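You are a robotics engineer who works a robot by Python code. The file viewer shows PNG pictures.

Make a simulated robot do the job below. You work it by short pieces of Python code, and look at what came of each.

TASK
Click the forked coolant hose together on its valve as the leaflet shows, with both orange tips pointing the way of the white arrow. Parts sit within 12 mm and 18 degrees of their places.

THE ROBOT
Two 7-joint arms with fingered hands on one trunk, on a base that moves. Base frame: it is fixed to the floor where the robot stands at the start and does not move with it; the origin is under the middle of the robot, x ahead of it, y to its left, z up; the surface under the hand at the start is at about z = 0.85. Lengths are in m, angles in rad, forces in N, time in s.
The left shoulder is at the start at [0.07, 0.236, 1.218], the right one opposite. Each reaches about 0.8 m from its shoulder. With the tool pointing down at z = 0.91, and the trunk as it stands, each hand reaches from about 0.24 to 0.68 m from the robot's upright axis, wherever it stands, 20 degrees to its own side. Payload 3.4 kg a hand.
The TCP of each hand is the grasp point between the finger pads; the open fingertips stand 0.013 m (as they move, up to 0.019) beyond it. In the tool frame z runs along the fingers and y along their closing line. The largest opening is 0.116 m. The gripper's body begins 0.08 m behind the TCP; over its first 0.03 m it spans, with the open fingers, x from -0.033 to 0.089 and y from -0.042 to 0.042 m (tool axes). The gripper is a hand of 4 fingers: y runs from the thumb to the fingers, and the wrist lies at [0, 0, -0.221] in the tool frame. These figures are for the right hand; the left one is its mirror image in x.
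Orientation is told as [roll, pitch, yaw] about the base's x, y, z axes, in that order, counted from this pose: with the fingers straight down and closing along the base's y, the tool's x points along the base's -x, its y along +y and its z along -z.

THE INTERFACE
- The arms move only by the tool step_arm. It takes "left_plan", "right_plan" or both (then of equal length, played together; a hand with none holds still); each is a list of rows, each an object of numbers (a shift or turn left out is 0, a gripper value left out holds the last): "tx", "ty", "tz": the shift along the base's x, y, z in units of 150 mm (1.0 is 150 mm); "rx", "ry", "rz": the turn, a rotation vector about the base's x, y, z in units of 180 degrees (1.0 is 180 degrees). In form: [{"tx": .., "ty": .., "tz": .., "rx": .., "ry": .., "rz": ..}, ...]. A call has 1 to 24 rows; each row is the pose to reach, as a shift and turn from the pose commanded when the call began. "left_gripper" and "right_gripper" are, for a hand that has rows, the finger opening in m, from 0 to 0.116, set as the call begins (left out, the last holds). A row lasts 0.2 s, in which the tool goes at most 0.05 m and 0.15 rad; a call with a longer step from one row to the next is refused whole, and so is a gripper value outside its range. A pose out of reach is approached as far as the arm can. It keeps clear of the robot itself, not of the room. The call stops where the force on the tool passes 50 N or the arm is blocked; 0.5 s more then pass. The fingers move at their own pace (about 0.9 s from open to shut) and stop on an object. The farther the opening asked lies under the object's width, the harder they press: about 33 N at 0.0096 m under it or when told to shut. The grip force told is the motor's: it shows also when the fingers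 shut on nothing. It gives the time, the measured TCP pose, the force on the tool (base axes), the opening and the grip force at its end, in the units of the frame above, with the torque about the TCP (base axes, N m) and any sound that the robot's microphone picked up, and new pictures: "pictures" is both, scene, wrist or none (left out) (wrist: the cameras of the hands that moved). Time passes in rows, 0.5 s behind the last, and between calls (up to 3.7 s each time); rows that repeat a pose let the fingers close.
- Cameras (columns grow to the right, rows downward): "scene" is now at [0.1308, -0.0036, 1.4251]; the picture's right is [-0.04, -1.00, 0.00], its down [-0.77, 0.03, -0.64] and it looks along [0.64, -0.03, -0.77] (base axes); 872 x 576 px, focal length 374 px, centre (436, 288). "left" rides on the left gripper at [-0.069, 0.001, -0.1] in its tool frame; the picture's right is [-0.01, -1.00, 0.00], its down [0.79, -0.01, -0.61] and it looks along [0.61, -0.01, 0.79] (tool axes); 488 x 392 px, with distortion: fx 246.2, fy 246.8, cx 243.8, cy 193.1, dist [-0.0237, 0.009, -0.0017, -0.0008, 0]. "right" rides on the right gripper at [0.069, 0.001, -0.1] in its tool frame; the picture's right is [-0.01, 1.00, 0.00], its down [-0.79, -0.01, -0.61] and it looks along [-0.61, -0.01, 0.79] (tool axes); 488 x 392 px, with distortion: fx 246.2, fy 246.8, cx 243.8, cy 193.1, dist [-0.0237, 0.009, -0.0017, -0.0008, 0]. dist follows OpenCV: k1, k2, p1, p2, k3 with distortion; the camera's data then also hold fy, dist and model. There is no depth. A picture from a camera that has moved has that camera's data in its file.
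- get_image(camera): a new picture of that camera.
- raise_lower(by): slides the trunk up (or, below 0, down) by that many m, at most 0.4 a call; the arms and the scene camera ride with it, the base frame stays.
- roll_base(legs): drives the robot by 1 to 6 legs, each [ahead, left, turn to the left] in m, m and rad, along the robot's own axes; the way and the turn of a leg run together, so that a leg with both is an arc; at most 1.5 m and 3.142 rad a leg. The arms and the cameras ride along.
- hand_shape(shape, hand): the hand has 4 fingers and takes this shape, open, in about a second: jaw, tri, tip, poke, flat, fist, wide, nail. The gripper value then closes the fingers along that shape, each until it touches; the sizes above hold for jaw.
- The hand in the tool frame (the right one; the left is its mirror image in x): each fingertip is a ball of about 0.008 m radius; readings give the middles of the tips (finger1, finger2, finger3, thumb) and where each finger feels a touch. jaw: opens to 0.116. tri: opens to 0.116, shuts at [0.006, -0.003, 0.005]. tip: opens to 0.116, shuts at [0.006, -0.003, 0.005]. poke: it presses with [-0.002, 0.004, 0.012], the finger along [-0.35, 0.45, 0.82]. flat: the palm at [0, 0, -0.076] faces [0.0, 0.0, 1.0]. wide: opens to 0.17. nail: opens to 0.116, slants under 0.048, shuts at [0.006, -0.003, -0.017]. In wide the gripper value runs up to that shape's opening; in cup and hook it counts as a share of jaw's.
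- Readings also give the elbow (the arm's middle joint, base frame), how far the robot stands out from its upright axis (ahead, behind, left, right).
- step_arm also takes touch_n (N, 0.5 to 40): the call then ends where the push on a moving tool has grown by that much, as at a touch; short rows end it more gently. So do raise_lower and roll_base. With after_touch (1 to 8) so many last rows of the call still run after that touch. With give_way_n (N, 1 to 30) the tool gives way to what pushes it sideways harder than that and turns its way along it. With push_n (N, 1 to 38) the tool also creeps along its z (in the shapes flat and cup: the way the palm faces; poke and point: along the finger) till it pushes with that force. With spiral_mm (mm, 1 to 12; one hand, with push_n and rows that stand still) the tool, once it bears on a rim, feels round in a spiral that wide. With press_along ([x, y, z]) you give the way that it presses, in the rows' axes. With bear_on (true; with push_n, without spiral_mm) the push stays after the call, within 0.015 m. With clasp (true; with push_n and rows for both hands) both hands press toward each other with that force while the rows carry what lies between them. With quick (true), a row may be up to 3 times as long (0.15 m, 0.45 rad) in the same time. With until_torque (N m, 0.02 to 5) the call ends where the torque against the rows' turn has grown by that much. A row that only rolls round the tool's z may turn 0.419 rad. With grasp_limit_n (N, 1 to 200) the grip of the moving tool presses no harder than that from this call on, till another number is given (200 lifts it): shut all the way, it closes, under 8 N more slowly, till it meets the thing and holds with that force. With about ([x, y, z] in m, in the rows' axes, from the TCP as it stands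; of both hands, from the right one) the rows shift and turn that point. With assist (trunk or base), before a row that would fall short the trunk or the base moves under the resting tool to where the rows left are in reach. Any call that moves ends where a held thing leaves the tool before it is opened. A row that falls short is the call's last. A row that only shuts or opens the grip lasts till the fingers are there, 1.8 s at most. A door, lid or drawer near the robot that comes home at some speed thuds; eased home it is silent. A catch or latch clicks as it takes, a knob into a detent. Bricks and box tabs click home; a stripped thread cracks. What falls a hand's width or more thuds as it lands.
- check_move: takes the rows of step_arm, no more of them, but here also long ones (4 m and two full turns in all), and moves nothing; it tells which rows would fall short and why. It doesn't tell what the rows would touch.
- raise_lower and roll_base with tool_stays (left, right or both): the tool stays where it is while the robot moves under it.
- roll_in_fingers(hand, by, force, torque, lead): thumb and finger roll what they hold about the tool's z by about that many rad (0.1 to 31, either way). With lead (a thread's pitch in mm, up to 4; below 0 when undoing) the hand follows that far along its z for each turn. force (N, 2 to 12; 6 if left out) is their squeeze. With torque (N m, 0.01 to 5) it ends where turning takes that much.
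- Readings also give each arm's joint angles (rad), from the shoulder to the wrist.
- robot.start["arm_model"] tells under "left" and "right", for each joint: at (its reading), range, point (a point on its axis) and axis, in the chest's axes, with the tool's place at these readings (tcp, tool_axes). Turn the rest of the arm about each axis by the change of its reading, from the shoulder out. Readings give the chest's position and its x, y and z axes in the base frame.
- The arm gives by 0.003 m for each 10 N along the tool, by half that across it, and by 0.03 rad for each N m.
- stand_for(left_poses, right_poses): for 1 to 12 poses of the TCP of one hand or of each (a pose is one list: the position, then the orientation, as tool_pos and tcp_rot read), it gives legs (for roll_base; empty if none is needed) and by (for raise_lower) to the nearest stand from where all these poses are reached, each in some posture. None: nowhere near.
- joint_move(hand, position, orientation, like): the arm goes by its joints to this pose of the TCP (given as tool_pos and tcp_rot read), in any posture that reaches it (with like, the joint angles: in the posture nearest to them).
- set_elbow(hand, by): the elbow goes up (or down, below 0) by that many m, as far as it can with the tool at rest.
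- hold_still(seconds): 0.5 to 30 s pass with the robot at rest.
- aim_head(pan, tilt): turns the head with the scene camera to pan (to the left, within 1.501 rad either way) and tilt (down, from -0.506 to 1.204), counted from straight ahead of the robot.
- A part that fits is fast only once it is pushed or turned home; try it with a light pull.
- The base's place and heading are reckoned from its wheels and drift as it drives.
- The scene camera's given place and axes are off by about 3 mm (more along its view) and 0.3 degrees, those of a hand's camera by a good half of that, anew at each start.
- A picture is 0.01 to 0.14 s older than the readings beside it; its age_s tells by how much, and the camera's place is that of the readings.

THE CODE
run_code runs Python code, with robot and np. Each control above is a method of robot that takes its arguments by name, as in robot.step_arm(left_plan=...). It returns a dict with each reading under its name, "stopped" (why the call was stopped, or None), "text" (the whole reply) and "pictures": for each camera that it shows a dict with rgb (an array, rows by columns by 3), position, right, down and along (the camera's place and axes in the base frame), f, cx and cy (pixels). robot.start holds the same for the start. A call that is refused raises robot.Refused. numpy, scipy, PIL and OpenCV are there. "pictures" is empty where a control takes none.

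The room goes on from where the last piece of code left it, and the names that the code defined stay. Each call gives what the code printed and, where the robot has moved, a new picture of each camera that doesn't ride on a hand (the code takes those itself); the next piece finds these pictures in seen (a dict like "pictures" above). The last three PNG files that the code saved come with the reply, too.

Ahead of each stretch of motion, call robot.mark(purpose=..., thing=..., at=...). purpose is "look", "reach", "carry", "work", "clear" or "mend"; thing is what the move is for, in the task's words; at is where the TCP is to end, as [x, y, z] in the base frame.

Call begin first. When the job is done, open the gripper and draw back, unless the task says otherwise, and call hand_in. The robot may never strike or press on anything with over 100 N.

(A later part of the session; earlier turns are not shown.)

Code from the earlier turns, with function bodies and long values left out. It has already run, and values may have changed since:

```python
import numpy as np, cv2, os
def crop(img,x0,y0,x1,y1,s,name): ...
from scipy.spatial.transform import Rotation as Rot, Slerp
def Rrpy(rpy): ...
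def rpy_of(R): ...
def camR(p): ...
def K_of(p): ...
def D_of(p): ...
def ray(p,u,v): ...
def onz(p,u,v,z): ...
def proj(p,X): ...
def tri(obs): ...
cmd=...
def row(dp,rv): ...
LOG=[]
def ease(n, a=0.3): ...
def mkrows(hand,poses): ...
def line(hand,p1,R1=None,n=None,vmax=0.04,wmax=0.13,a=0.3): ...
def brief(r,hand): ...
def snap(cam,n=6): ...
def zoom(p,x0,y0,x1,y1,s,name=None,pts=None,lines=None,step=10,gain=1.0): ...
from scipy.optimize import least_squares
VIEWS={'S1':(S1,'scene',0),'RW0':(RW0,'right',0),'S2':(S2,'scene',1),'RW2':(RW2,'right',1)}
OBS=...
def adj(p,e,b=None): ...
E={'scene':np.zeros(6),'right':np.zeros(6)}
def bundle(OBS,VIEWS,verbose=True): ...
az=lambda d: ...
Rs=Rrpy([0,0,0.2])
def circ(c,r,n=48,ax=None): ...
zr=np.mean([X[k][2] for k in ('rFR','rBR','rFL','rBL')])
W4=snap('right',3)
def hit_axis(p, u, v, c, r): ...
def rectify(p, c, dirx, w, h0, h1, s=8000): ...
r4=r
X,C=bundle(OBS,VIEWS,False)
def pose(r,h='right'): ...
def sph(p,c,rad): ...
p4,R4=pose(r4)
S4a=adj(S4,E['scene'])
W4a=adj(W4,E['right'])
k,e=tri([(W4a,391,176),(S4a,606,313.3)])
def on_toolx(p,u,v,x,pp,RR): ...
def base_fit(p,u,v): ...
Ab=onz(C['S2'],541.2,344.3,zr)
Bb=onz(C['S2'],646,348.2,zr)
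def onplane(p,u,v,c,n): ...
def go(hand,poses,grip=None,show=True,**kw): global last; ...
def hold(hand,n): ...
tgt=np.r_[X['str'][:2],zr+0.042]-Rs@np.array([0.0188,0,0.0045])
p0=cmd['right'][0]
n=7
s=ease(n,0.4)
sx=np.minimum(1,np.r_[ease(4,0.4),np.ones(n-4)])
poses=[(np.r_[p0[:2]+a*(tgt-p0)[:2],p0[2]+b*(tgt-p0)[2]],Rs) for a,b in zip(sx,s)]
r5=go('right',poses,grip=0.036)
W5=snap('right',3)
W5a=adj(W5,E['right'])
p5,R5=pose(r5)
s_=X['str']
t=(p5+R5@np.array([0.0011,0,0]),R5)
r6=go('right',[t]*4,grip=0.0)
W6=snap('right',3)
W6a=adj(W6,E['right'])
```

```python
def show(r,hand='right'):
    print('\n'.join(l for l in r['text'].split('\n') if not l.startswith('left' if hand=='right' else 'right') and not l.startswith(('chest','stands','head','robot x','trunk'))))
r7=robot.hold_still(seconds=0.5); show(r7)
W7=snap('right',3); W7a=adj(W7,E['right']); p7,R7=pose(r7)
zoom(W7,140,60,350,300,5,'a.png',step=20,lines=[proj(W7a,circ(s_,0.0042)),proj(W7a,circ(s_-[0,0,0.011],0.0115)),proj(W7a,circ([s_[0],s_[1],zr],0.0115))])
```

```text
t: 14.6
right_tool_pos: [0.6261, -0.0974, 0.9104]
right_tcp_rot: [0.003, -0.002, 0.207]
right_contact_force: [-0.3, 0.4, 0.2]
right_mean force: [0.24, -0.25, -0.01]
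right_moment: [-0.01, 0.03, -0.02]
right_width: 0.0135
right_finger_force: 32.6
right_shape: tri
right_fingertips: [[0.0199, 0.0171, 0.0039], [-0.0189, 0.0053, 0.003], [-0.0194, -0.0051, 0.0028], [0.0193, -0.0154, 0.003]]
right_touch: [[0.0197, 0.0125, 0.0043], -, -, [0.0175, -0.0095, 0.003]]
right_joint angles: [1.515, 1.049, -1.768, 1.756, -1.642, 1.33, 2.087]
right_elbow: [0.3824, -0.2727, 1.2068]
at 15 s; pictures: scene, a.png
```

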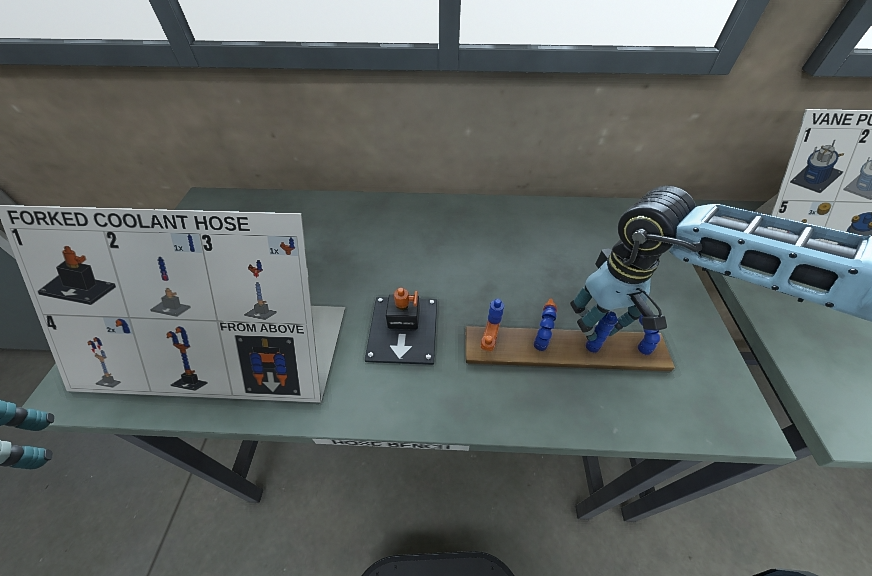

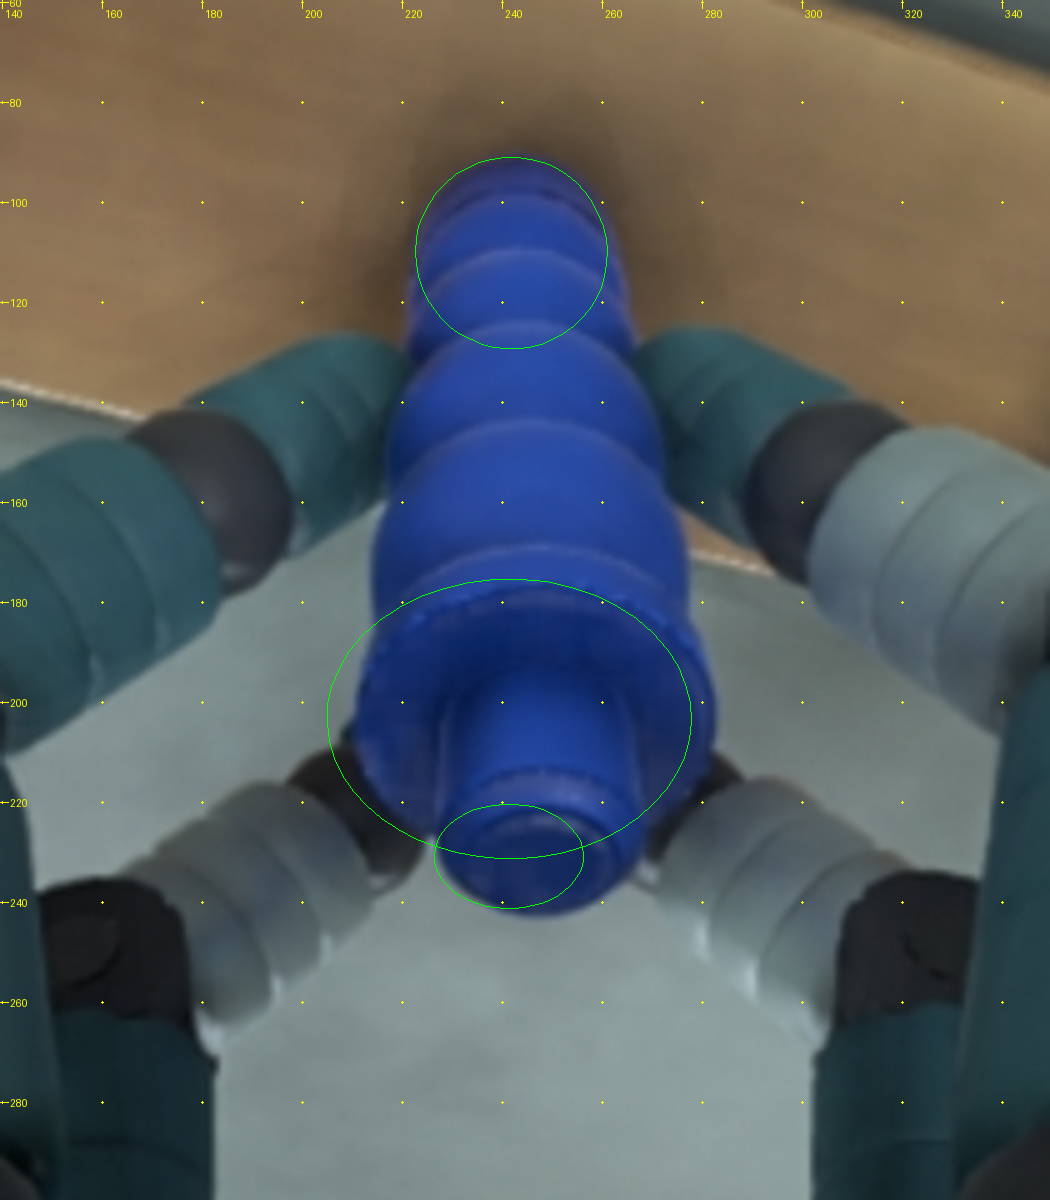

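```python
from scipy.ndimage import gaussian_filter1d
def path(hand,wps,sig=0.16,vmax=0.2,wmax=0.6):
    """wps: list of (pos, rpy, [speed]); corners are rounded by smoothing in time. rpy may be unwrapped."""
    p0,Ra=cmd[hand]; e0=rpy_of(Ra); e1=np.array(wps[0][1],float)
    e0[2]+=2*np.pi*np.round((e1[2]-e0[2])/(2*np.pi))
    Q=[np.r_[p0,e0]];T=[0.]
    for w in wps:
        q=np.r_[np.array(w[0],float),np.array(w[1],float)]; v=w[2] if len(w)>2 else vmax
        T.append(T[-1]+max(np.linalg.norm(q[:3]-Q[-1][:3])/v,np.linalg.norm(q[3:]-Q[-1][3:])/wmax,1e-3)); Q.append(q)
    Q=np.array(Q);T=np.array(T);pad=1.5*sig
    n=int(np.ceil((T[-1]+2*pad)/0.2)); T=T*(n*0.2-2*pad)/T[-1]
    tt=np.arange(-1,n*0.2+1,0.005)
    D=np.stack([gaussian_filter1d(np.interp(tt,T+pad,Q[:,k]),sig/0.005,mode='nearest') for k in range(6)],1)
    out=np.stack([np.interp(np.arange(1,n+1)*0.2,tt,D[:,k]) for k in range(6)],1); out[-1]=Q[-1]
    return [(q[:3],Rrpy(q[3:])) for q in out]
cmd['right']=(np.array([0.6259,-0.0968,0.9102]),R7)
e=[0.003,-0.002,0.207]
vt=np.r_[X['valve'][:2],0]-R7@np.array([0.0192,0.0012,0]); print(vt)
end=[vt[0]-0.006,vt[1]-0.036,1.012]
ps=path('right',[([0.6259,-0.0968,0.935],e,0.05),([0.6259,-0.0968,1.0],e,0.15),([0.635,-0.055,1.03],e),([0.675,0.115,1.03],e),(end,e,0.15)])
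print(len(ps)); print(np.array([p for p,_ in ps]))
robot.mark(purpose='carry',thing='straight hose piece',at=[vt[0],vt[1],0.977])
r8=go('right',ps)
W8=snap('right'); W8a=adj(W8,E['right']); p8,R8=pose(r8); S8=snap('scene'); S8a=adj(S8,E['scene'])
v=X['valve']
zoom(W8,190,50,350,260,6,'a.png',step=10,lines=[proj(W8a,circ(v,0.0042)),proj(W8a,circ(v-[0,0,0.011],0.0115))])
zoom(S8,370,220,470,330,11,'b.png',gain=1.4)
```

```text
[0.7029 0.2313 0.    ]
16
[[ 0.6259 -0.0968  0.9124]
 [ 0.6259 -0.0968  0.9187]
 [ 0.6259 -0.0968  0.9291]
 [ 0.6259 -0.0968  0.946 ]
 [ 0.6262 -0.0956  0.971 ]
 [ 0.6281 -0.0869  0.9974]
 [ 0.6333 -0.0635  1.018 ]
 [ 0.6409 -0.03    1.0279]
 [ 0.6496  0.0071  1.0299]
 [ 0.6585  0.0447  1.03  ]
 [ 0.6672  0.0818  1.0297]
 [ 0.6756  0.116   1.0276]
 [ 0.6834  0.1456  1.0229]
 [ 0.6904  0.1716  1.0173]
 [ 0.6952  0.189   1.0134]
 [ 0.6969  0.1953  1.012 ]]
t: 18.6
right_tool_pos: [0.6953, 0.196, 1.0113]
right_tcp_rot: [0.001, -0.002, 0.207]
right_contact_force: [0.2, -0.5, -0.2]
right_moment: [-0.01, 0.02, 0.02]
right_width: 0.0139
right_finger_force: 32.9
right_shape: tri
right_fingertips: [[0.0199, 0.0171, 0.0039], [-0.0189, 0.0053, 0.003], [-0.0194, -0.0051, 0.0028], [0.0193, -0.0143, 0.0031]]
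right_touch: [[0.0189, 0.0126, 0.0042], -, -, [0.018, -0.0099, 0.0035]]
right_joint angles: [1.641, 0.072, -1.639, 1.037, -1.478, 1.546, 2.33]
right_elbow: [0.4945, -0.0384, 1.2357]
right joints allow a turn about the tool's z of: [0.698, -5.236]
at 19 s; pictures: scene, a.png, b.png
```

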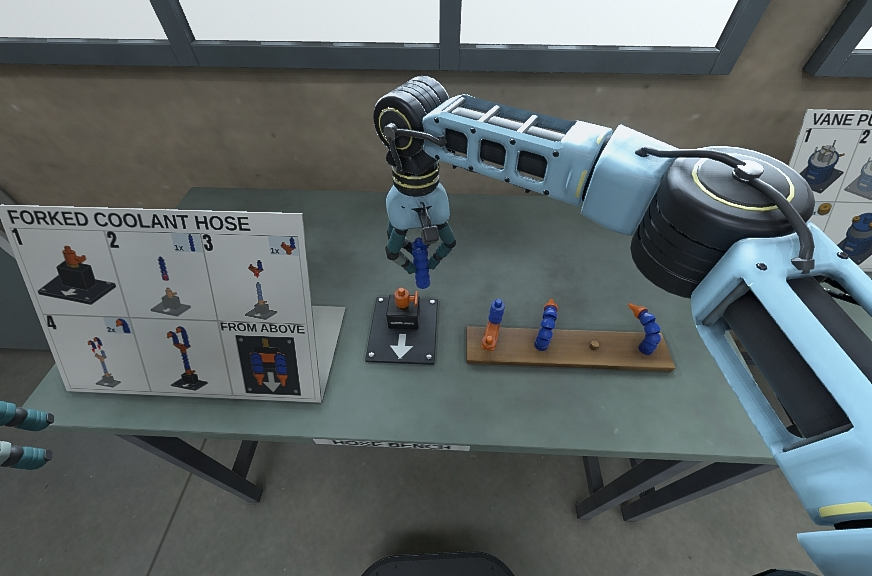

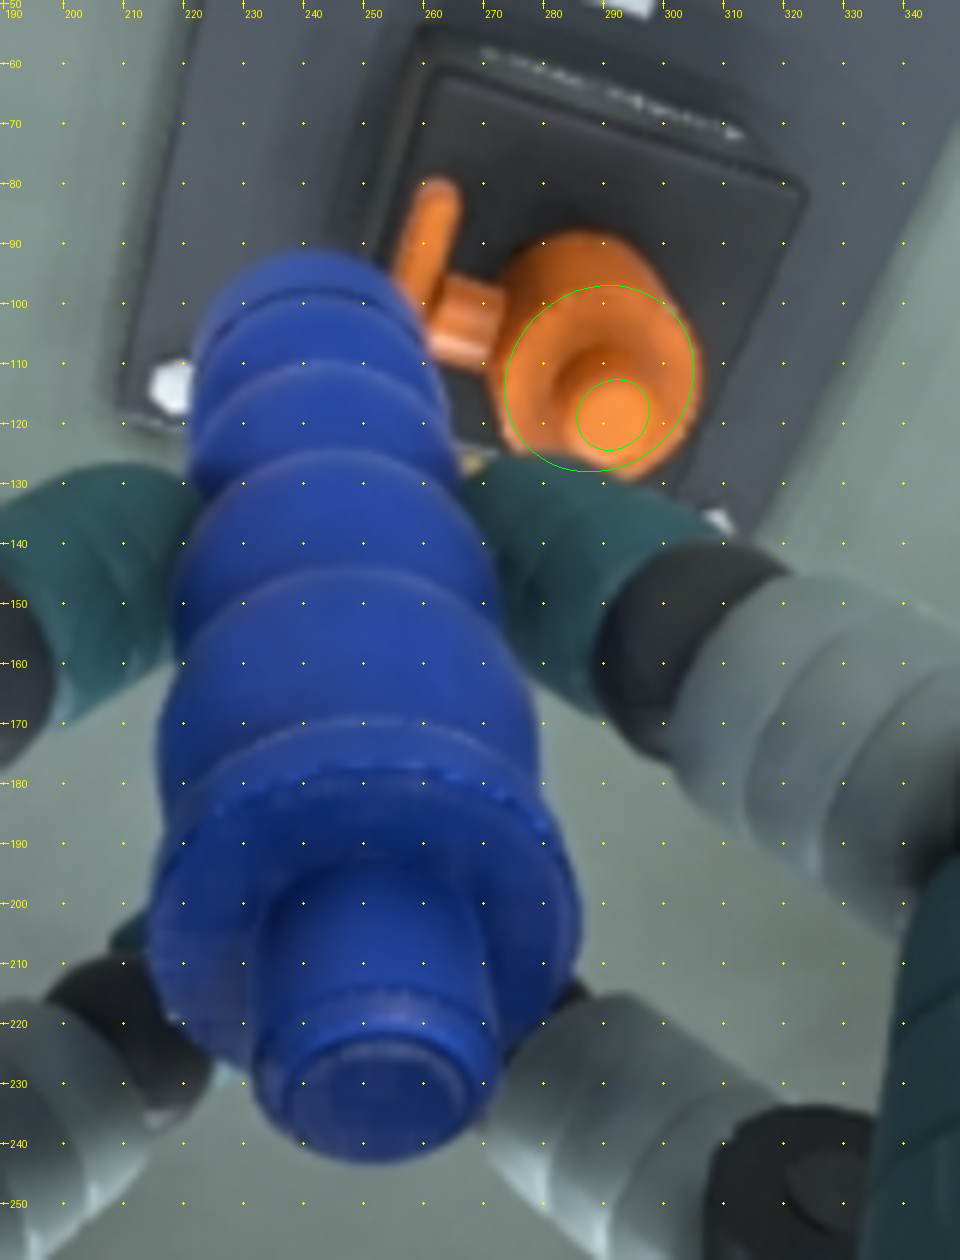

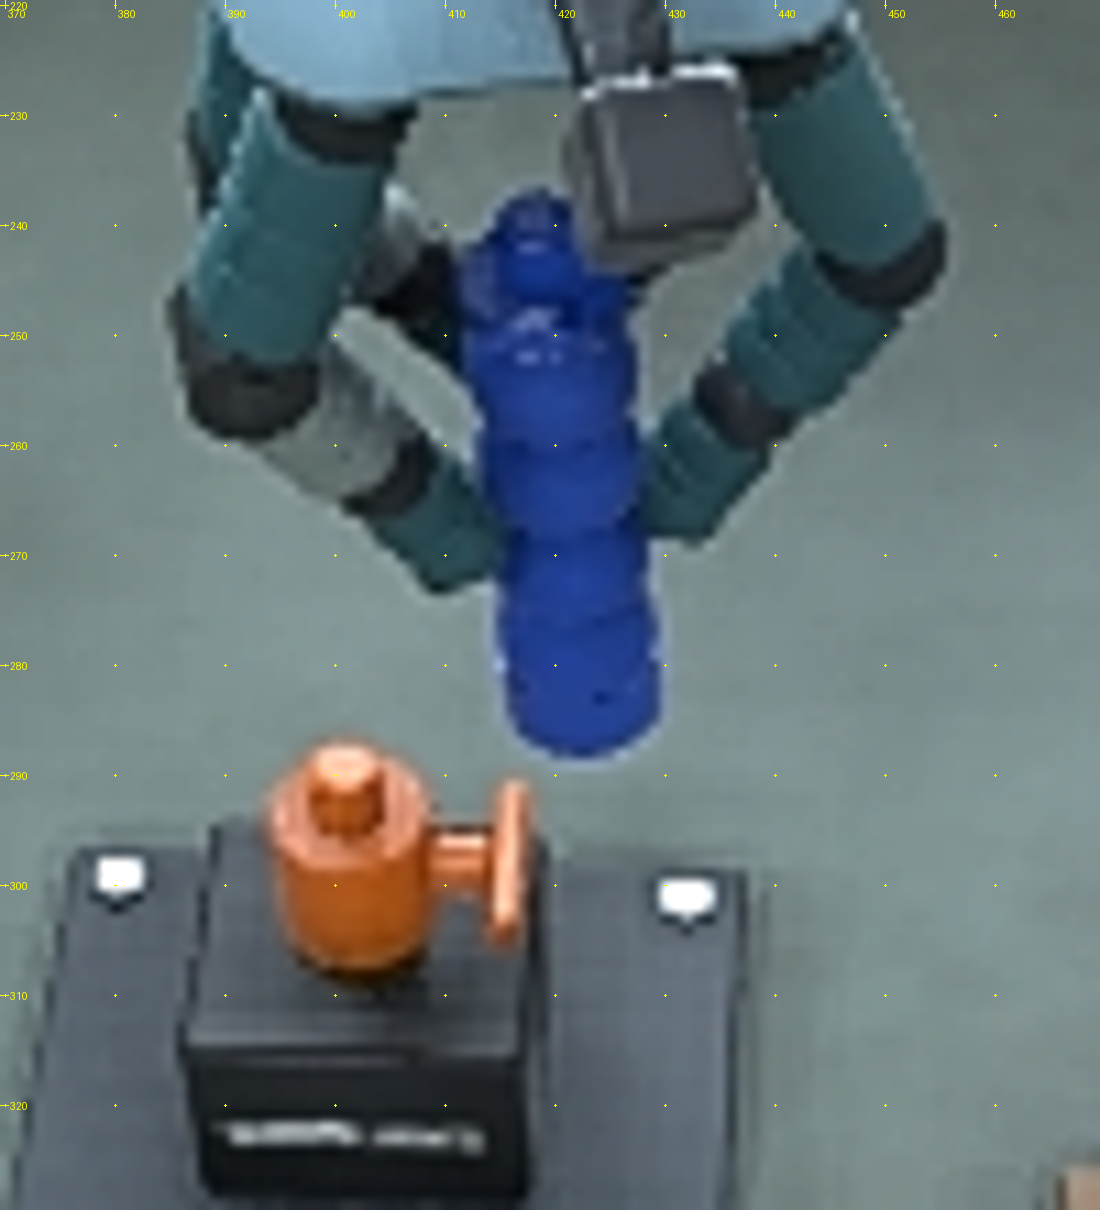

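```python
from scipy.ndimage import map_coordinates, gaussian_filter
def edge_pts(p,curve,idx,w=3.0,chan=None,sig=0.7):
    img=gaussian_filter(p['rgb'].astype(float),(sig,sig,0))
    if chan is not None: img=(img@np.array(chan,float))[...,None]
    out=[];N=len(curve)-1
    for i in idx:
        t=curve[(i+1)%N]-curve[(i-1)%N];t/=np.linalg.norm(t);n=np.array([t[1],-t[0]])
        ss=np.arange(-w-0.5,w+0.51,0.1);q=curve[i%N]+ss[:,None]*n
        pr=np.stack([map_coordinates(img[...,c],[q[:,1],q[:,0]],order=3,prefilter=True) for c in range(img.shape[2])],1)
        g=np.linalg.norm(pr[10:]-pr[:-10],axis=1);k=np.argmax(g)
        if 0<k<len(g)-1: out.append(q[k+5])
    return np.array(out)
def cdist(curve,pts):
    a=curve[:-1];d=curve[1:]-a; c=curve[:-1].mean(0)
    out=[]
    for q in pts:
        t=np.clip(((q-a)*d).sum(1)/(d*d).sum(1),0,1);f=a+t[:,None]*d;ds=np.linalg.norm(f-q,axis=1);k=np.argmin(ds)
        out.append(ds[k]*np.sign((q-f[k])@(f[k]-c)))
    return np.array(out)
# straight hose: x = bottom (3) in tool frame, tilt (2)
def hose_curves(x,pp,RR,cam,rad=0.012):
    b=pp+RR@x[:3]; ax=RR@np.array([x[3],x[4],-1.]);ax/=np.linalg.norm(ax)
    return [proj(cam,circ(b+ax*h,r_,96,ax)) for h,r_ in ((0,rad),(0.087,0.0115),(0.098,0.0042))],b,ax
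man=[np.array([(241.5,91.2),(231,94.2),(224.5,101),(252,94),(258.5,101.5)]),np.array([(214.4,205),(286.3,203),(250,177.3),(230,182),(270,181.3)]),np.array([(252,243.2),(252.3,222.5),(236.5,232.5),(268,232.5)])]
def f(x):
    cs,b,ax=hose_curves(x,p8,R8,W8a,x[5])
    cs2,_,_=hose_curves(x,p8,R8,S8a,x[5])
    return np.r_[np.concatenate([cdist(c,m) for c,m in zip(cs,man)])/0.5,cdist(cs2[0],np.array([(422.3,288.4),(415.2,282),(429.6,282)]))/0.7,(x[2]-0.0455)/0.001]
s=least_squares(f,[0.019,0,0.0455,0,0,0.012],x_scale=0.001); xh=s.x; print(xh,s.fun)
cs,b8,ax8=hose_curves(xh,p8,R8,W8a,xh[5]); print('bottom',b8,'axis',ax8)
VIEWS['W8']=(W8,'right',1);VIEWS['S8']=(S8,'scene',1)
OBS['valve']['W8']=(291.5,119.2);OBS['valve']['S8']=(401.1,289.3)
X,C=bundle(OBS,VIEWS,False); print(X['valve'],E)
v=X['valve']; print('raw',onz(W8a,291.5,119.2,v[2]),tri([(W8a,291.5,119.2),(S8a,401.1,289.3)]))
v=onz(W8a,291.5,119.2,v[2])
zoom(W8,205,80,315,250,8,'a.png',step=10,lines=cs+[proj(W8a,circ(v,0.0042)),proj(W8a,circ(v-[0,0,0.011],0.012))])
zoom(S8,385,230,445,310,14,'b.png',gain=1.4,lines=hose_curves(xh,p8,R8,S8a,xh[5])[0]+[proj(S8a,circ(v,0.0042)),proj(S8a,circ(v-[0,0,0.011],0.012))])
```

```text
[ 0.0175 -0.0007  0.0466 -0.0034  0.0372  0.0117] [ 0.0332  0.119  -0.0458  0.3586 -0.5585 -1.7985 -0.3317 -0.2991  0.7658 -0.6105 -0.1703 -0.0382  1.9738  1.3589 -0.2625  0.354   0.17    1.1331]
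bottom [0.6784 0.1918 0.9646] axis [-0.0061  0.0356  0.9993]
[0.6841 0.2284 0.9429] {'scene': array([ 0.0003, -0.0016, -0.0024,  0.0029, -0.0015, -0.0006]), 'right': array([ 0.    , -0.0004,  0.0009, -0.0004, -0.0009,  0.0011])}
raw [0.6841 0.2284 0.9429] (array([0.684 , 0.2282, 0.9434]), [array([-0.0238, -0.013 ]), array([-0.0239,  0.0015])])
at 19 s; pictures: a.png, b.png
```

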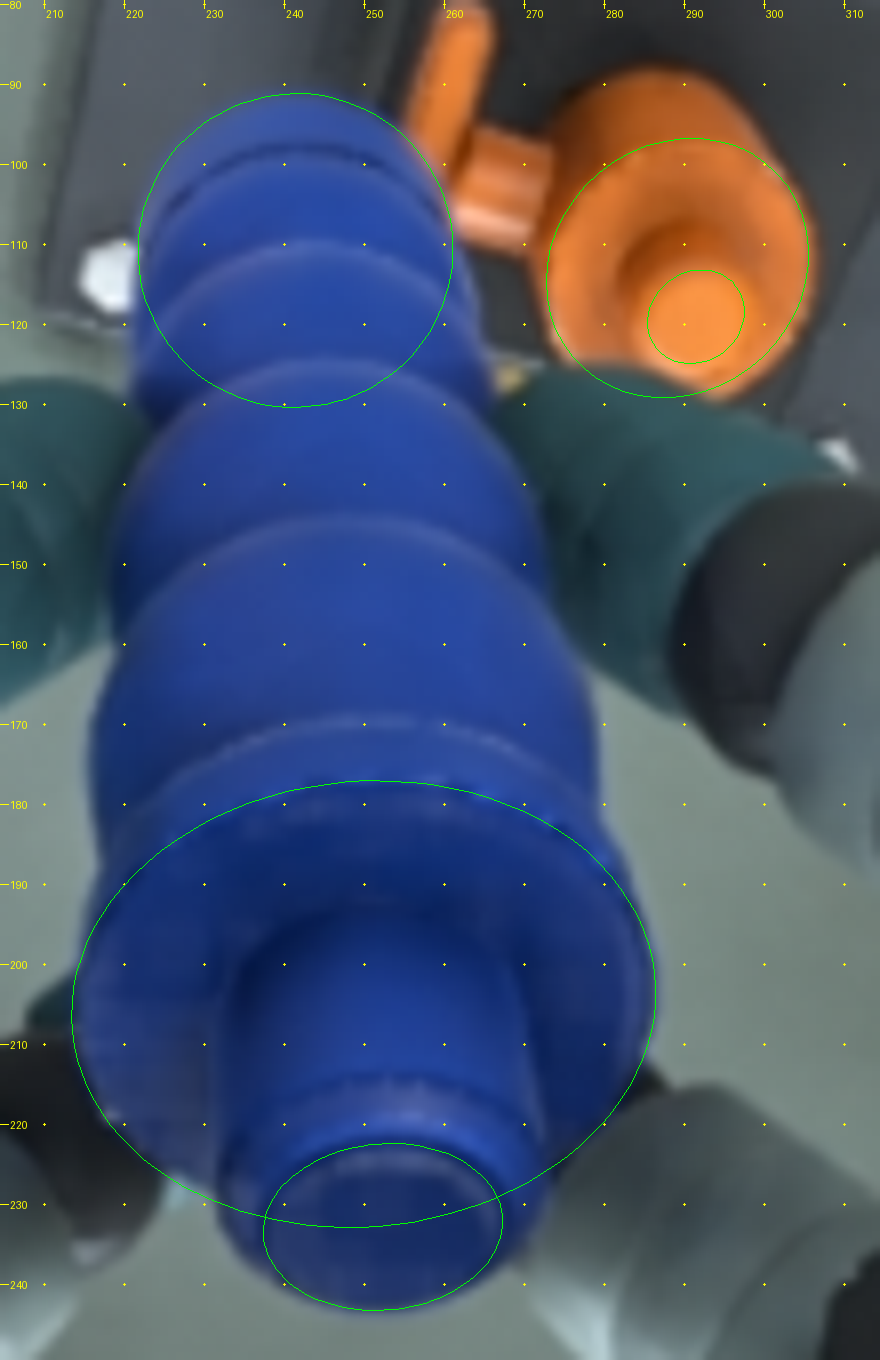

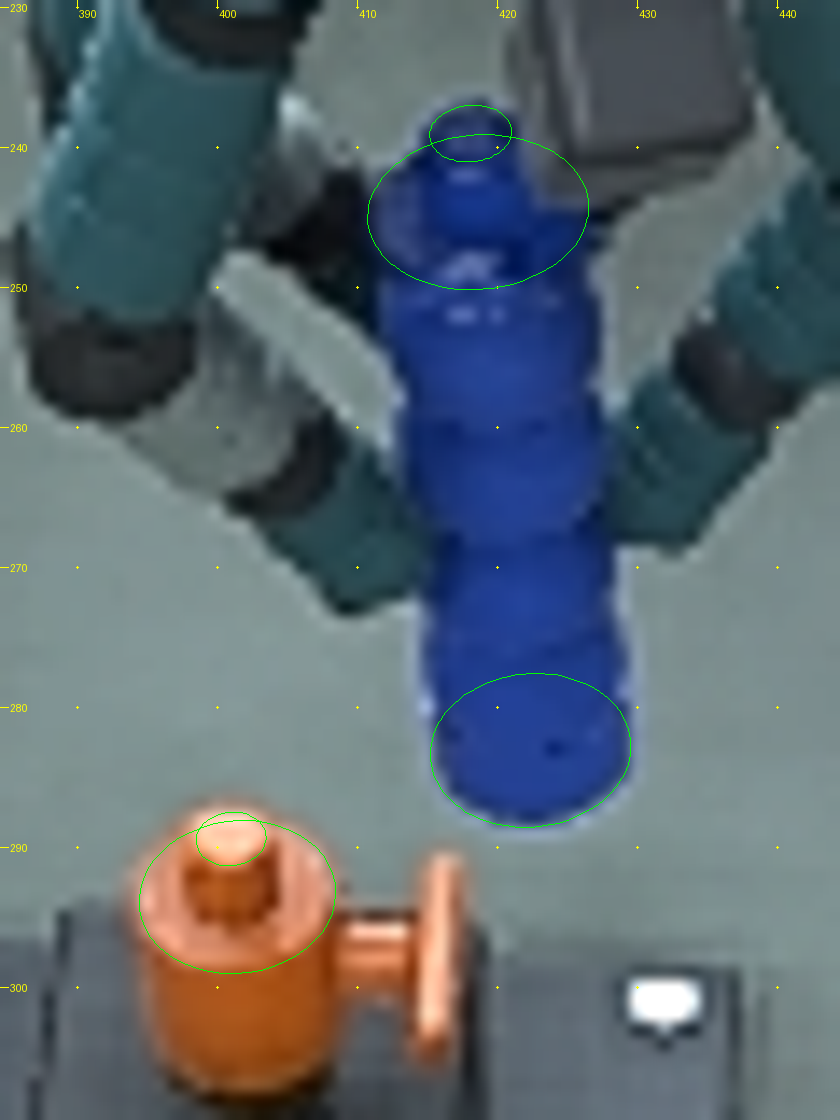

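```python
def upright(ax): 
    c=np.cross(ax,[0,0,1.]); return Rot.from_rotvec(c/max(np.linalg.norm(c),1e-9)*np.arcsin(np.linalg.norm(c))).as_matrix()
cmd['right']=(p8,R8)
Rn=upright(ax8)@R8; pn=v+[0,0,0.004]-Rn@xh[:3]; print(pn,rpy_of(Rn))
n=6; sx=np.r_[ease(4,0.45),1,1]; sz=ease(n,0.45); rv=Rot.from_matrix(Rn@R8.T).as_rotvec()
ps=[(np.r_[p8[:2]+a*(pn-p8)[:2],p8[2]+b*(pn-p8)[2]],Rot.from_rotvec(a*rv).as_matrix()@R8) for a,b in zip(sx,sz)]
r9=go('right',ps)
W9=snap('right'); W9a=adj(W9,E['right']); p9,R9=pose(r9); S9=snap('scene'); S9a=adj(S9,E['scene'])
cs,b9,ax9=hose_curves(xh,p9,R9,W9a,xh[5]); print('bottom',b9,'axis',ax9,'peg',v)
vc=lambda cam:[proj(cam,circ(v,0.0042)),proj(cam,circ(v-[0,0,0.011],0.0125))]
zoom(W9,195,55,300,250,7,'a.png',step=10,lines=cs+vc(W9a))
zoom(S9,370,240,435,320,14,'b.png',gain=1.4,lines=hose_curves(xh,p9,R9,S9a,xh[5])[0]+vc(S9a))
```

```text
[0.7013 0.2309 0.9936] [ 0.0371 -0.0034  0.2069]
t: 20.7
right_tool_pos: [0.7014, 0.2313, 0.9933]
right_tcp_rot: [0.04, -0.006, 0.206]
right_contact_force: [-1.2, -1.0, 0.0]
right_moment: [-0.01, 0.0, 0.01]
right_width: 0.0139
right_finger_force: 33.2
right_shape: tri
right_fingertips: [[0.0199, 0.0171, 0.0039], [-0.0189, 0.0053, 0.003], [-0.0194, -0.0051, 0.0028], [0.0193, -0.0143, 0.0031]]
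right_touch: [[0.019, 0.0126, 0.0044], -, -, [0.0181, -0.0099, 0.003]]
right_joint angles: [1.597, -0.054, -1.635, 0.869, -1.482, 1.504, 2.288]
right_elbow: [0.4938, -0.0047, 1.226]
right joints allow a turn about the tool's z of: [0.698, -5.236]
bottom [0.6843 0.229  0.9466] axis [-0.002  -0.0033  1.    ] peg [0.6841 0.2284 0.9429]
at 21 s; pictures: scene, a.png, b.png
```

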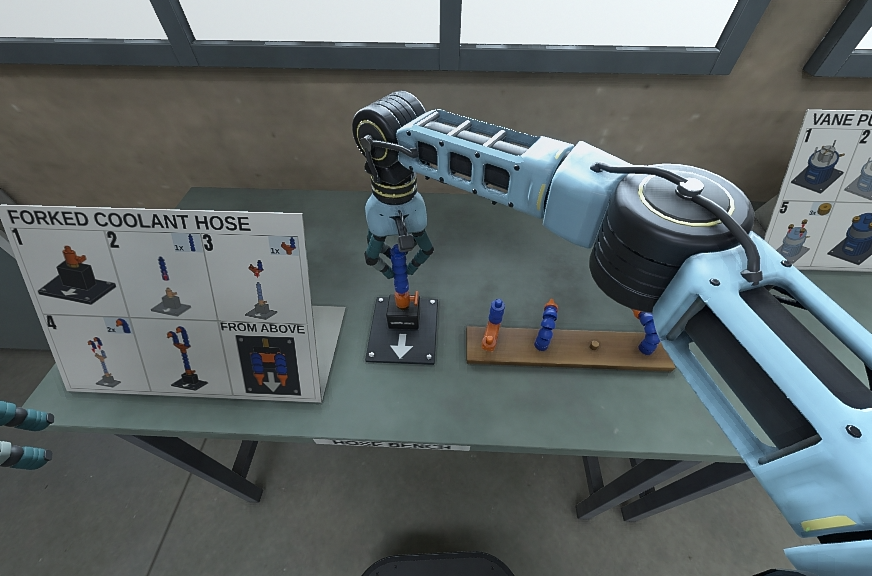

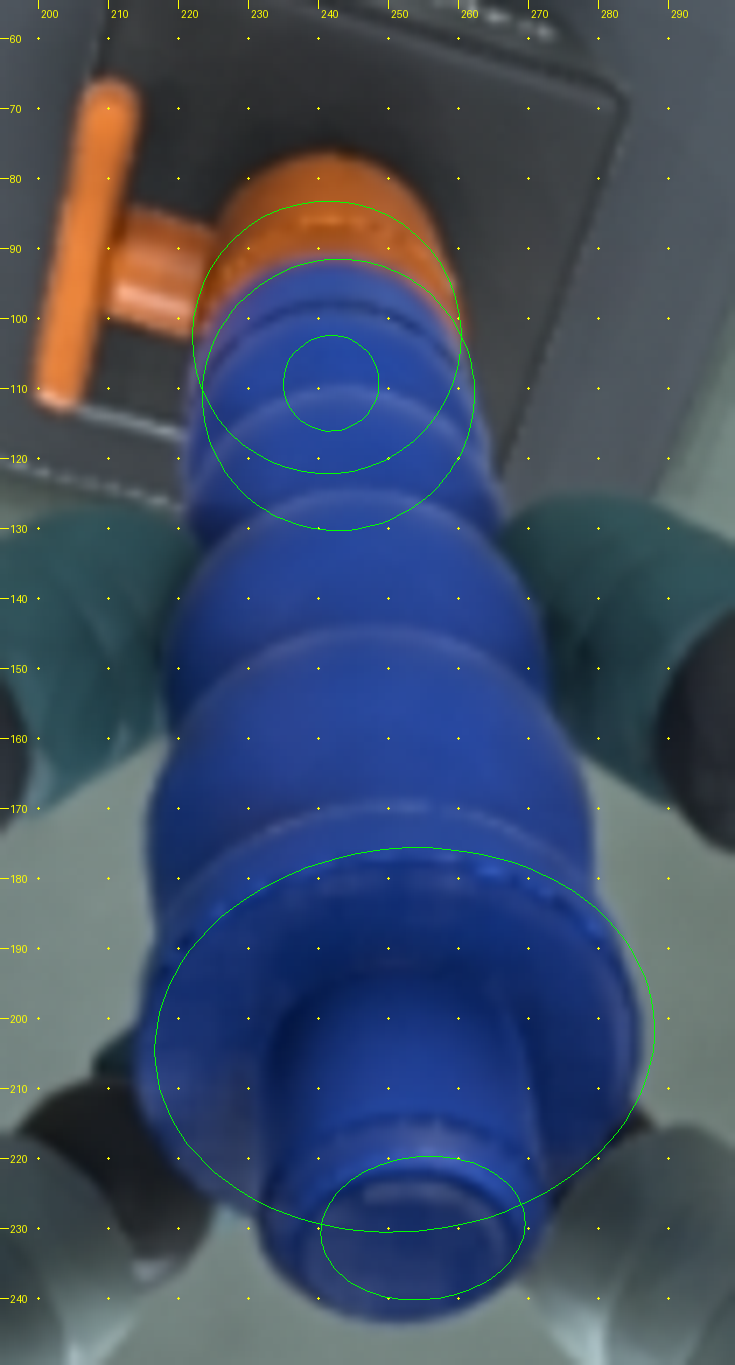

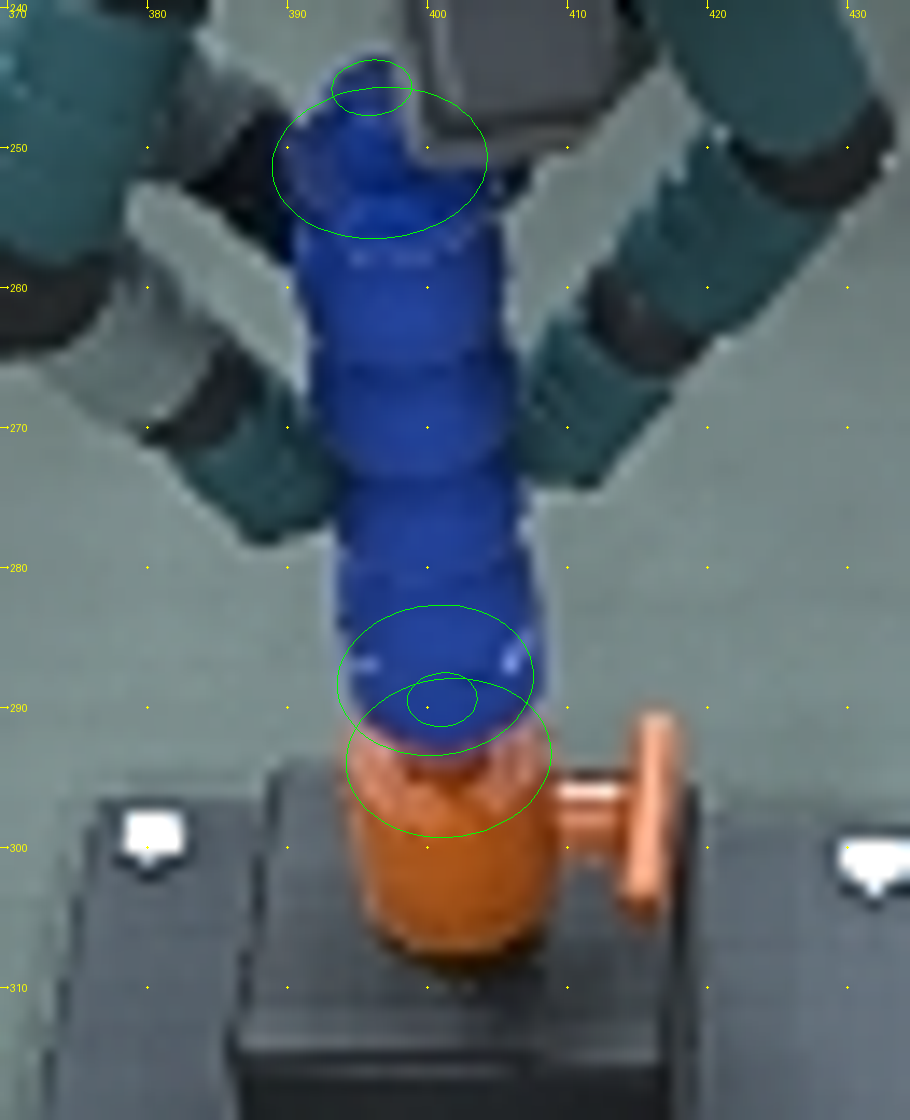

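```python
robot.mark(purpose='work',thing='straight hose piece onto the valve',at=[p9[0],p9[1],0.978])
ps=[(p9+[0,0,-0.002*(i+1)],R9) for i in range(9)]
r10=go('right',ps,touch_n=5)
W10=snap('right',3); S10=snap('scene',3); p10,R10=pose(r10)
print('travel',p10-p9)
zoom(W10,195,55,300,250,6,'a.png',step=10)
zoom(S10,370,240,435,320,12,'b.png',gain=1.4)
```

```text
t: 22.9
right_tool_pos: [0.7024, 0.2301, 0.9773]
right_tcp_rot: [0.044, -0.005, 0.205]
right_contact_force: [0.3, 3.3, 3.3]
right_moment: [0.06, 0.04, -0.02]
right_width: 0.0136
right_finger_force: 33.3
right_shape: tri
right_fingertips: [[0.0199, 0.0171, 0.0039], [-0.0189, 0.0053, 0.003], [-0.0194, -0.0051, 0.0028], [0.0187, -0.0142, 0.003]]
right_touch: [[0.019, 0.0118, 0.0046], -, -, [0.0183, -0.0102, 0.0031]]
right_joint angles: [1.569, -0.054, -1.649, 0.862, -1.492, 1.475, 2.283]
right_elbow: [0.4912, -0.0055, 1.2166]
right joints allow a turn about the tool's z of: [0.698, -5.236]
travel [ 0.001  -0.0012 -0.016 ]
at 23 s; pictures: scene, a.png, b.png
```

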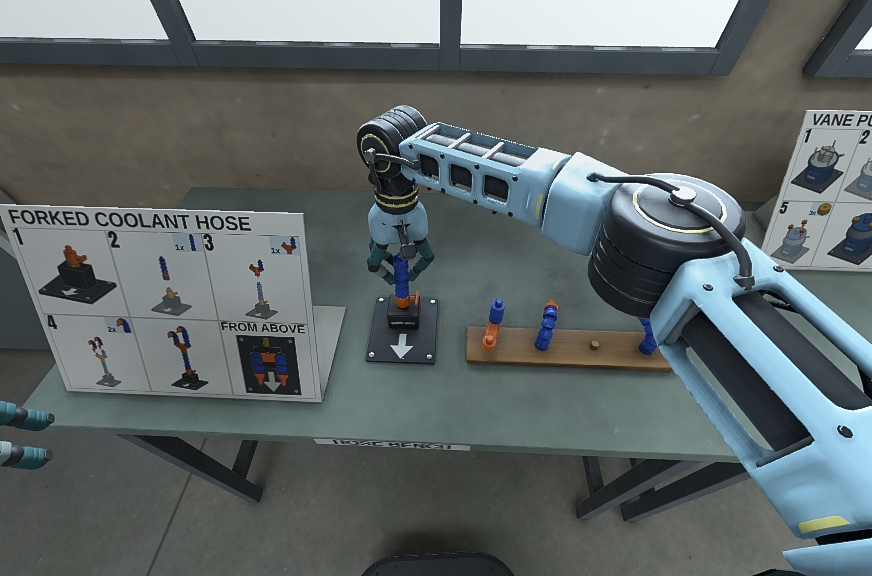

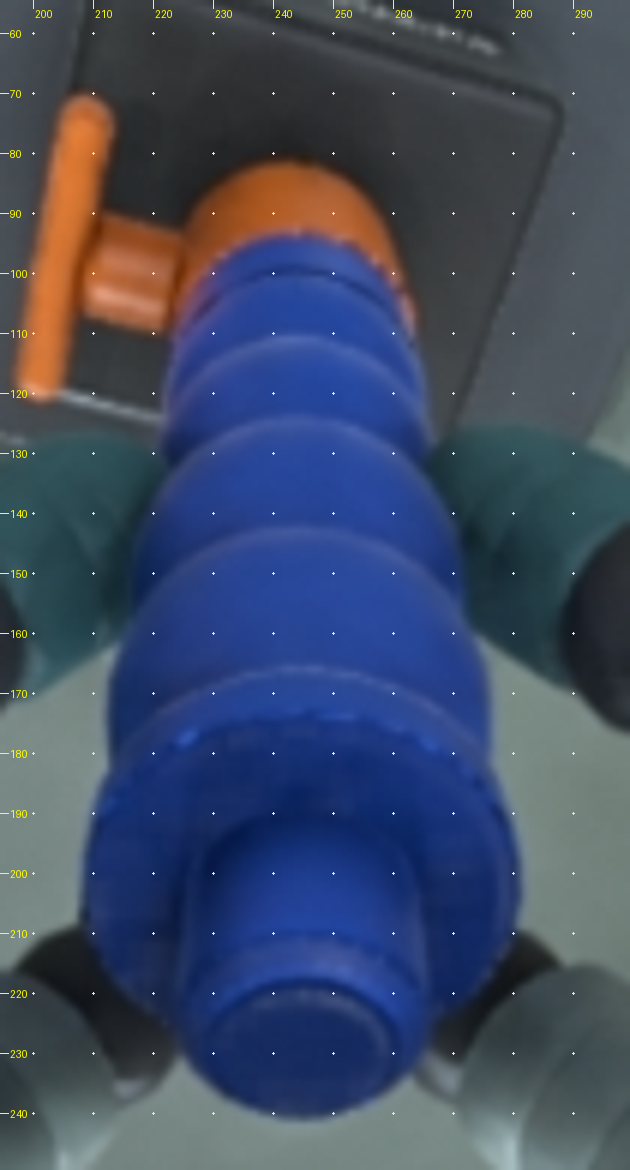

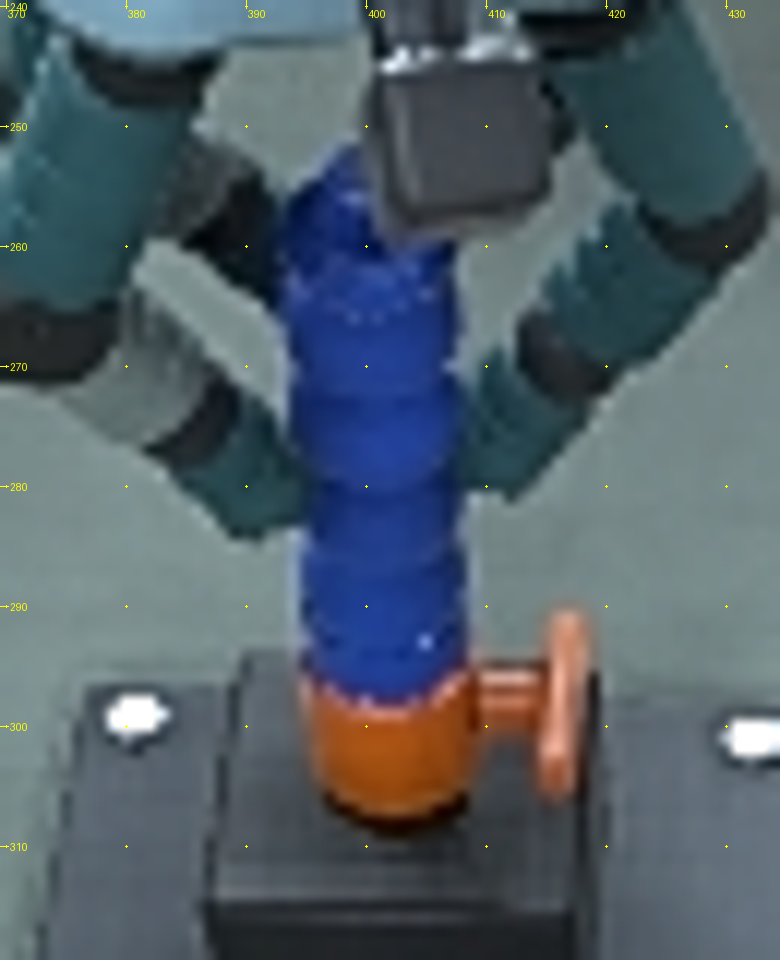

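```python
print([k for k in r10.keys() if not k.startswith(('left','right'))], r10['stopped'])
W10a=adj(W10,E['right']);S10a=adj(S10,E['scene'])
camT=(R8.T@(W8a['position']-p8), camR(W8a)@R8)   # camera in tool frame (noisy)
for pp,RR,W_ in ((p4,R4,W4),(p5,R5,W5),(p7,R7,W7),(p8,R8,W8),(p9,R9,W9),(p10,R10,W10)):
    print(RR.T@(W_['position']-pp), (camR(W_)@RR)[2], (camR(W_)@RR)[0])
man=[np.array([(243.3,93.2),(232,97),(254.5,96.8)]),np.array([(208.5,201),(281.3,201),(244.5,173.3),(225,178),(266,178.3)]),np.array([(244.8,241.0),(244.8,219.8),(229.2,230),(260.3,230)])]
def f(x):
    cs,b,ax=hose_curves(x,p10,R10,W10a,0.0117)
    cs2,_,_=hose_curves(x,p10,R10,S10a,0.0117)
    return np.r_[np.concatenate([cdist(c,m) for c,m in zip(cs,man)])/0.5,cdist(cs2[0],np.array([(401.5,298.3)]))/0.7,(x[2]-0.0455)/0.002]
s=least_squares(f,xh[:5],x_scale=0.001); print(s.x,s.fun)
cs,b10,ax10=hose_curves(s.x,p10,R10,W10a,0.0117); print('bottom',b10,'axis',ax10,'peg',v)
zoom(W10,195,55,300,250,6,'a.png',step=10,lines=cs+vc(W10a))
zoom(S10,370,240,435,320,12,'b.png',gain=1.4,lines=hose_curves(s.x,p10,R10,S10a,0.0117)[0]+[proj(S10a,[v-[0,0,0.011],v+[0,0,0.087]])])
```

```text
['stopped', 'text', 't', 'trunk travel left (down, up)', 'robot x, y, heading', 'stands out', 'chest position', 'chest axes', 'head pan, tilt', 'pictures'] None
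[ 0.0695  0.001  -0.102 ] [-0.6078 -0.0065  0.7941] [-0.0096  1.      0.0009]
[ 0.0694  0.0005 -0.1017] [-0.6067 -0.0065  0.7949] [-0.01    0.9999  0.0004]
[ 0.0697  0.0027 -0.1011] [-0.6061 -0.0054  0.7955] [-0.0115  0.9999 -0.002 ]
[ 0.0682  0.0011 -0.1002] [-0.6062 -0.0052  0.7953] [-0.0104  0.9999 -0.0015]
[ 0.0688  0.0003 -0.102 ] [-0.606  -0.0053  0.7955] [-0.0101  0.9999 -0.0011]
[ 0.0686  0.0024 -0.1015] [-0.6077 -0.0061  0.7942] [-0.011   0.9999 -0.0009]
[0.0166 0.0017 0.0448 0.0253 0.0041] [ 0.0676  0.0181 -0.3805 -1.6101 -0.776   0.6688  0.306   0.9589 -0.1    -1.5025  1.0711  0.0939  0.4316 -0.3254]
bottom [0.6857 0.2304 0.9325] axis [-0.0216 -0.0452  0.9987] peg [0.6841 0.2284 0.9429]
at 23 s; pictures: a.png, b.png
```

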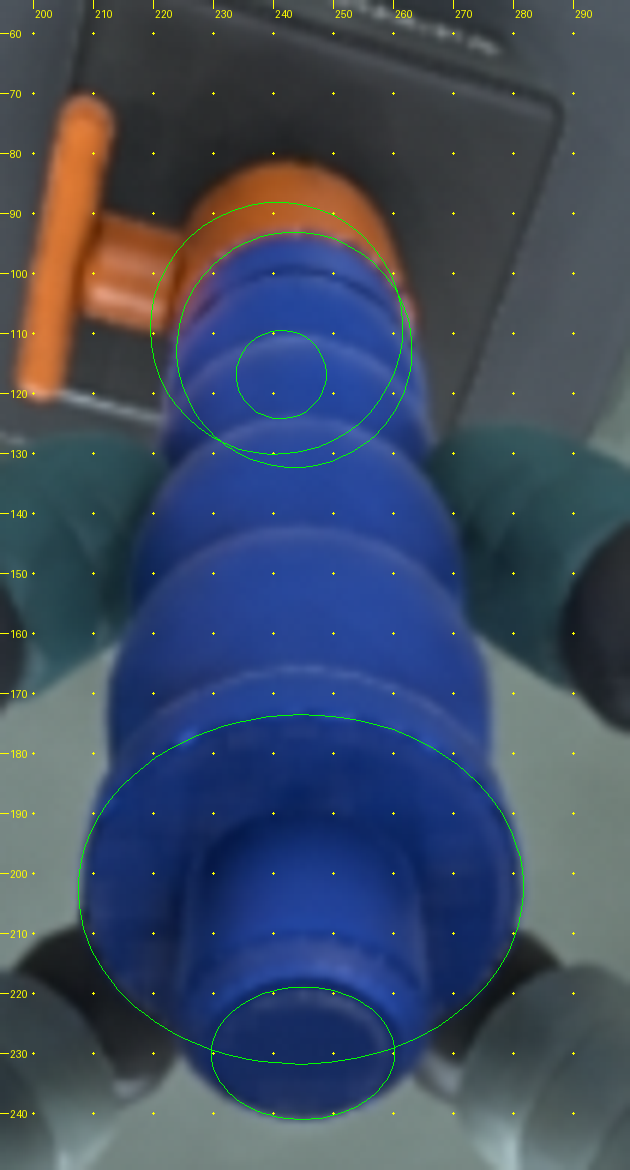

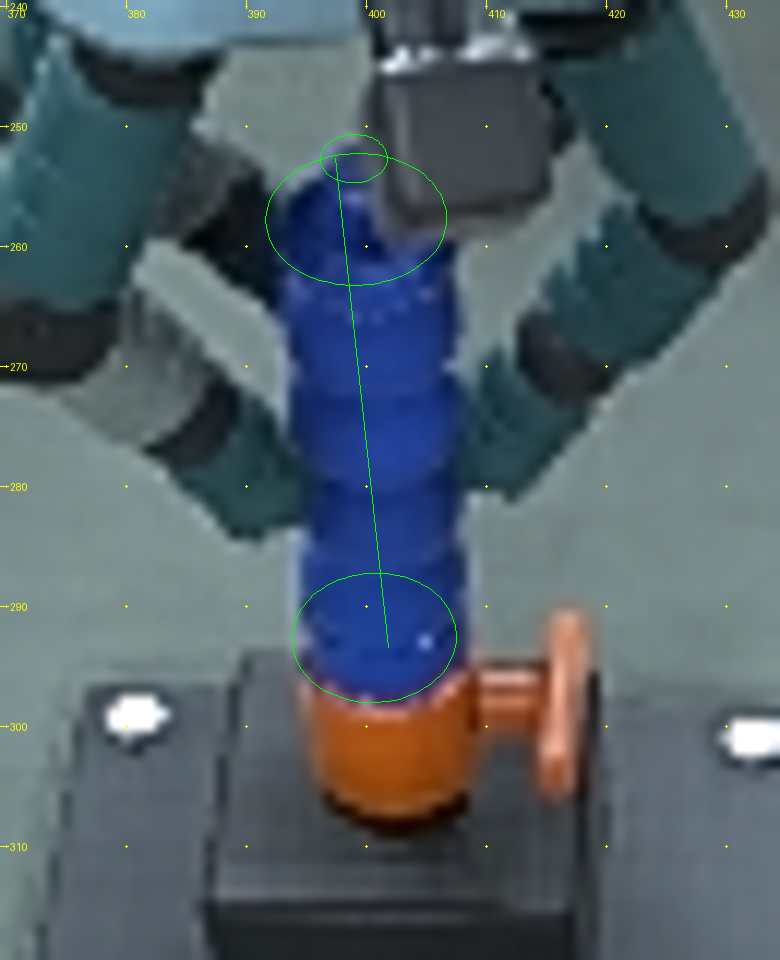

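```python
U=upright(ax10); rv=Rot.from_matrix(U).as_rotvec()
ps=[]
for a in (0.6,1,1,1,1,1):
    Ua=Rot.from_rotvec(a*rv).as_matrix(); ps.append((b10+Ua@(p10-b10),Ua@R10))
r11=go('right',ps,push_n=18)
W11=snap('right',3); S11=snap('scene',3); p11,R11=pose(r11)
print('travel',p11-p10)
zoom(W11,195,55,300,250,6,'a.png',step=10)
zoom(S11,370,240,435,320,12,'b.png',gain=1.4,lines=[proj(adj(S11,E['scene']),[v-[0,0,0.011],v+[0,0,0.087]])])
```

```text
t: 24.2
right_tool_pos: [0.703, 0.2326, 0.9748]
right_tcp_rot: [0.003, 0.031, 0.198]
right_contact_force: [3.5, 2.9, 16.8]
right_mean force: [3.59, 3.46, 15.07]
right_moment: [0.04, 0.31, -0.06]
right_width: 0.0138
right_finger_force: 33.0
right_shape: tri
right_fingertips: [[0.0199, 0.0171, 0.0039], [-0.0189, 0.0053, 0.003], [-0.0194, -0.0051, 0.0028], [0.0187, -0.0142, 0.003]]
right_touch: [[0.0194, 0.0114, 0.0038], -, -, [0.0173, -0.0103, 0.0027]]
right_joint angles: [1.562, -0.147, -1.662, 0.707, -1.485, 1.527, 2.227]
right_elbow: [0.4884, 0.0198, 1.2145]
right joints allow a turn about the tool's z of: [0.698, -5.236]
heard: snap
travel [ 0.0006  0.0025 -0.0025]
at 24 s; pictures: scene, a.png, b.png
```

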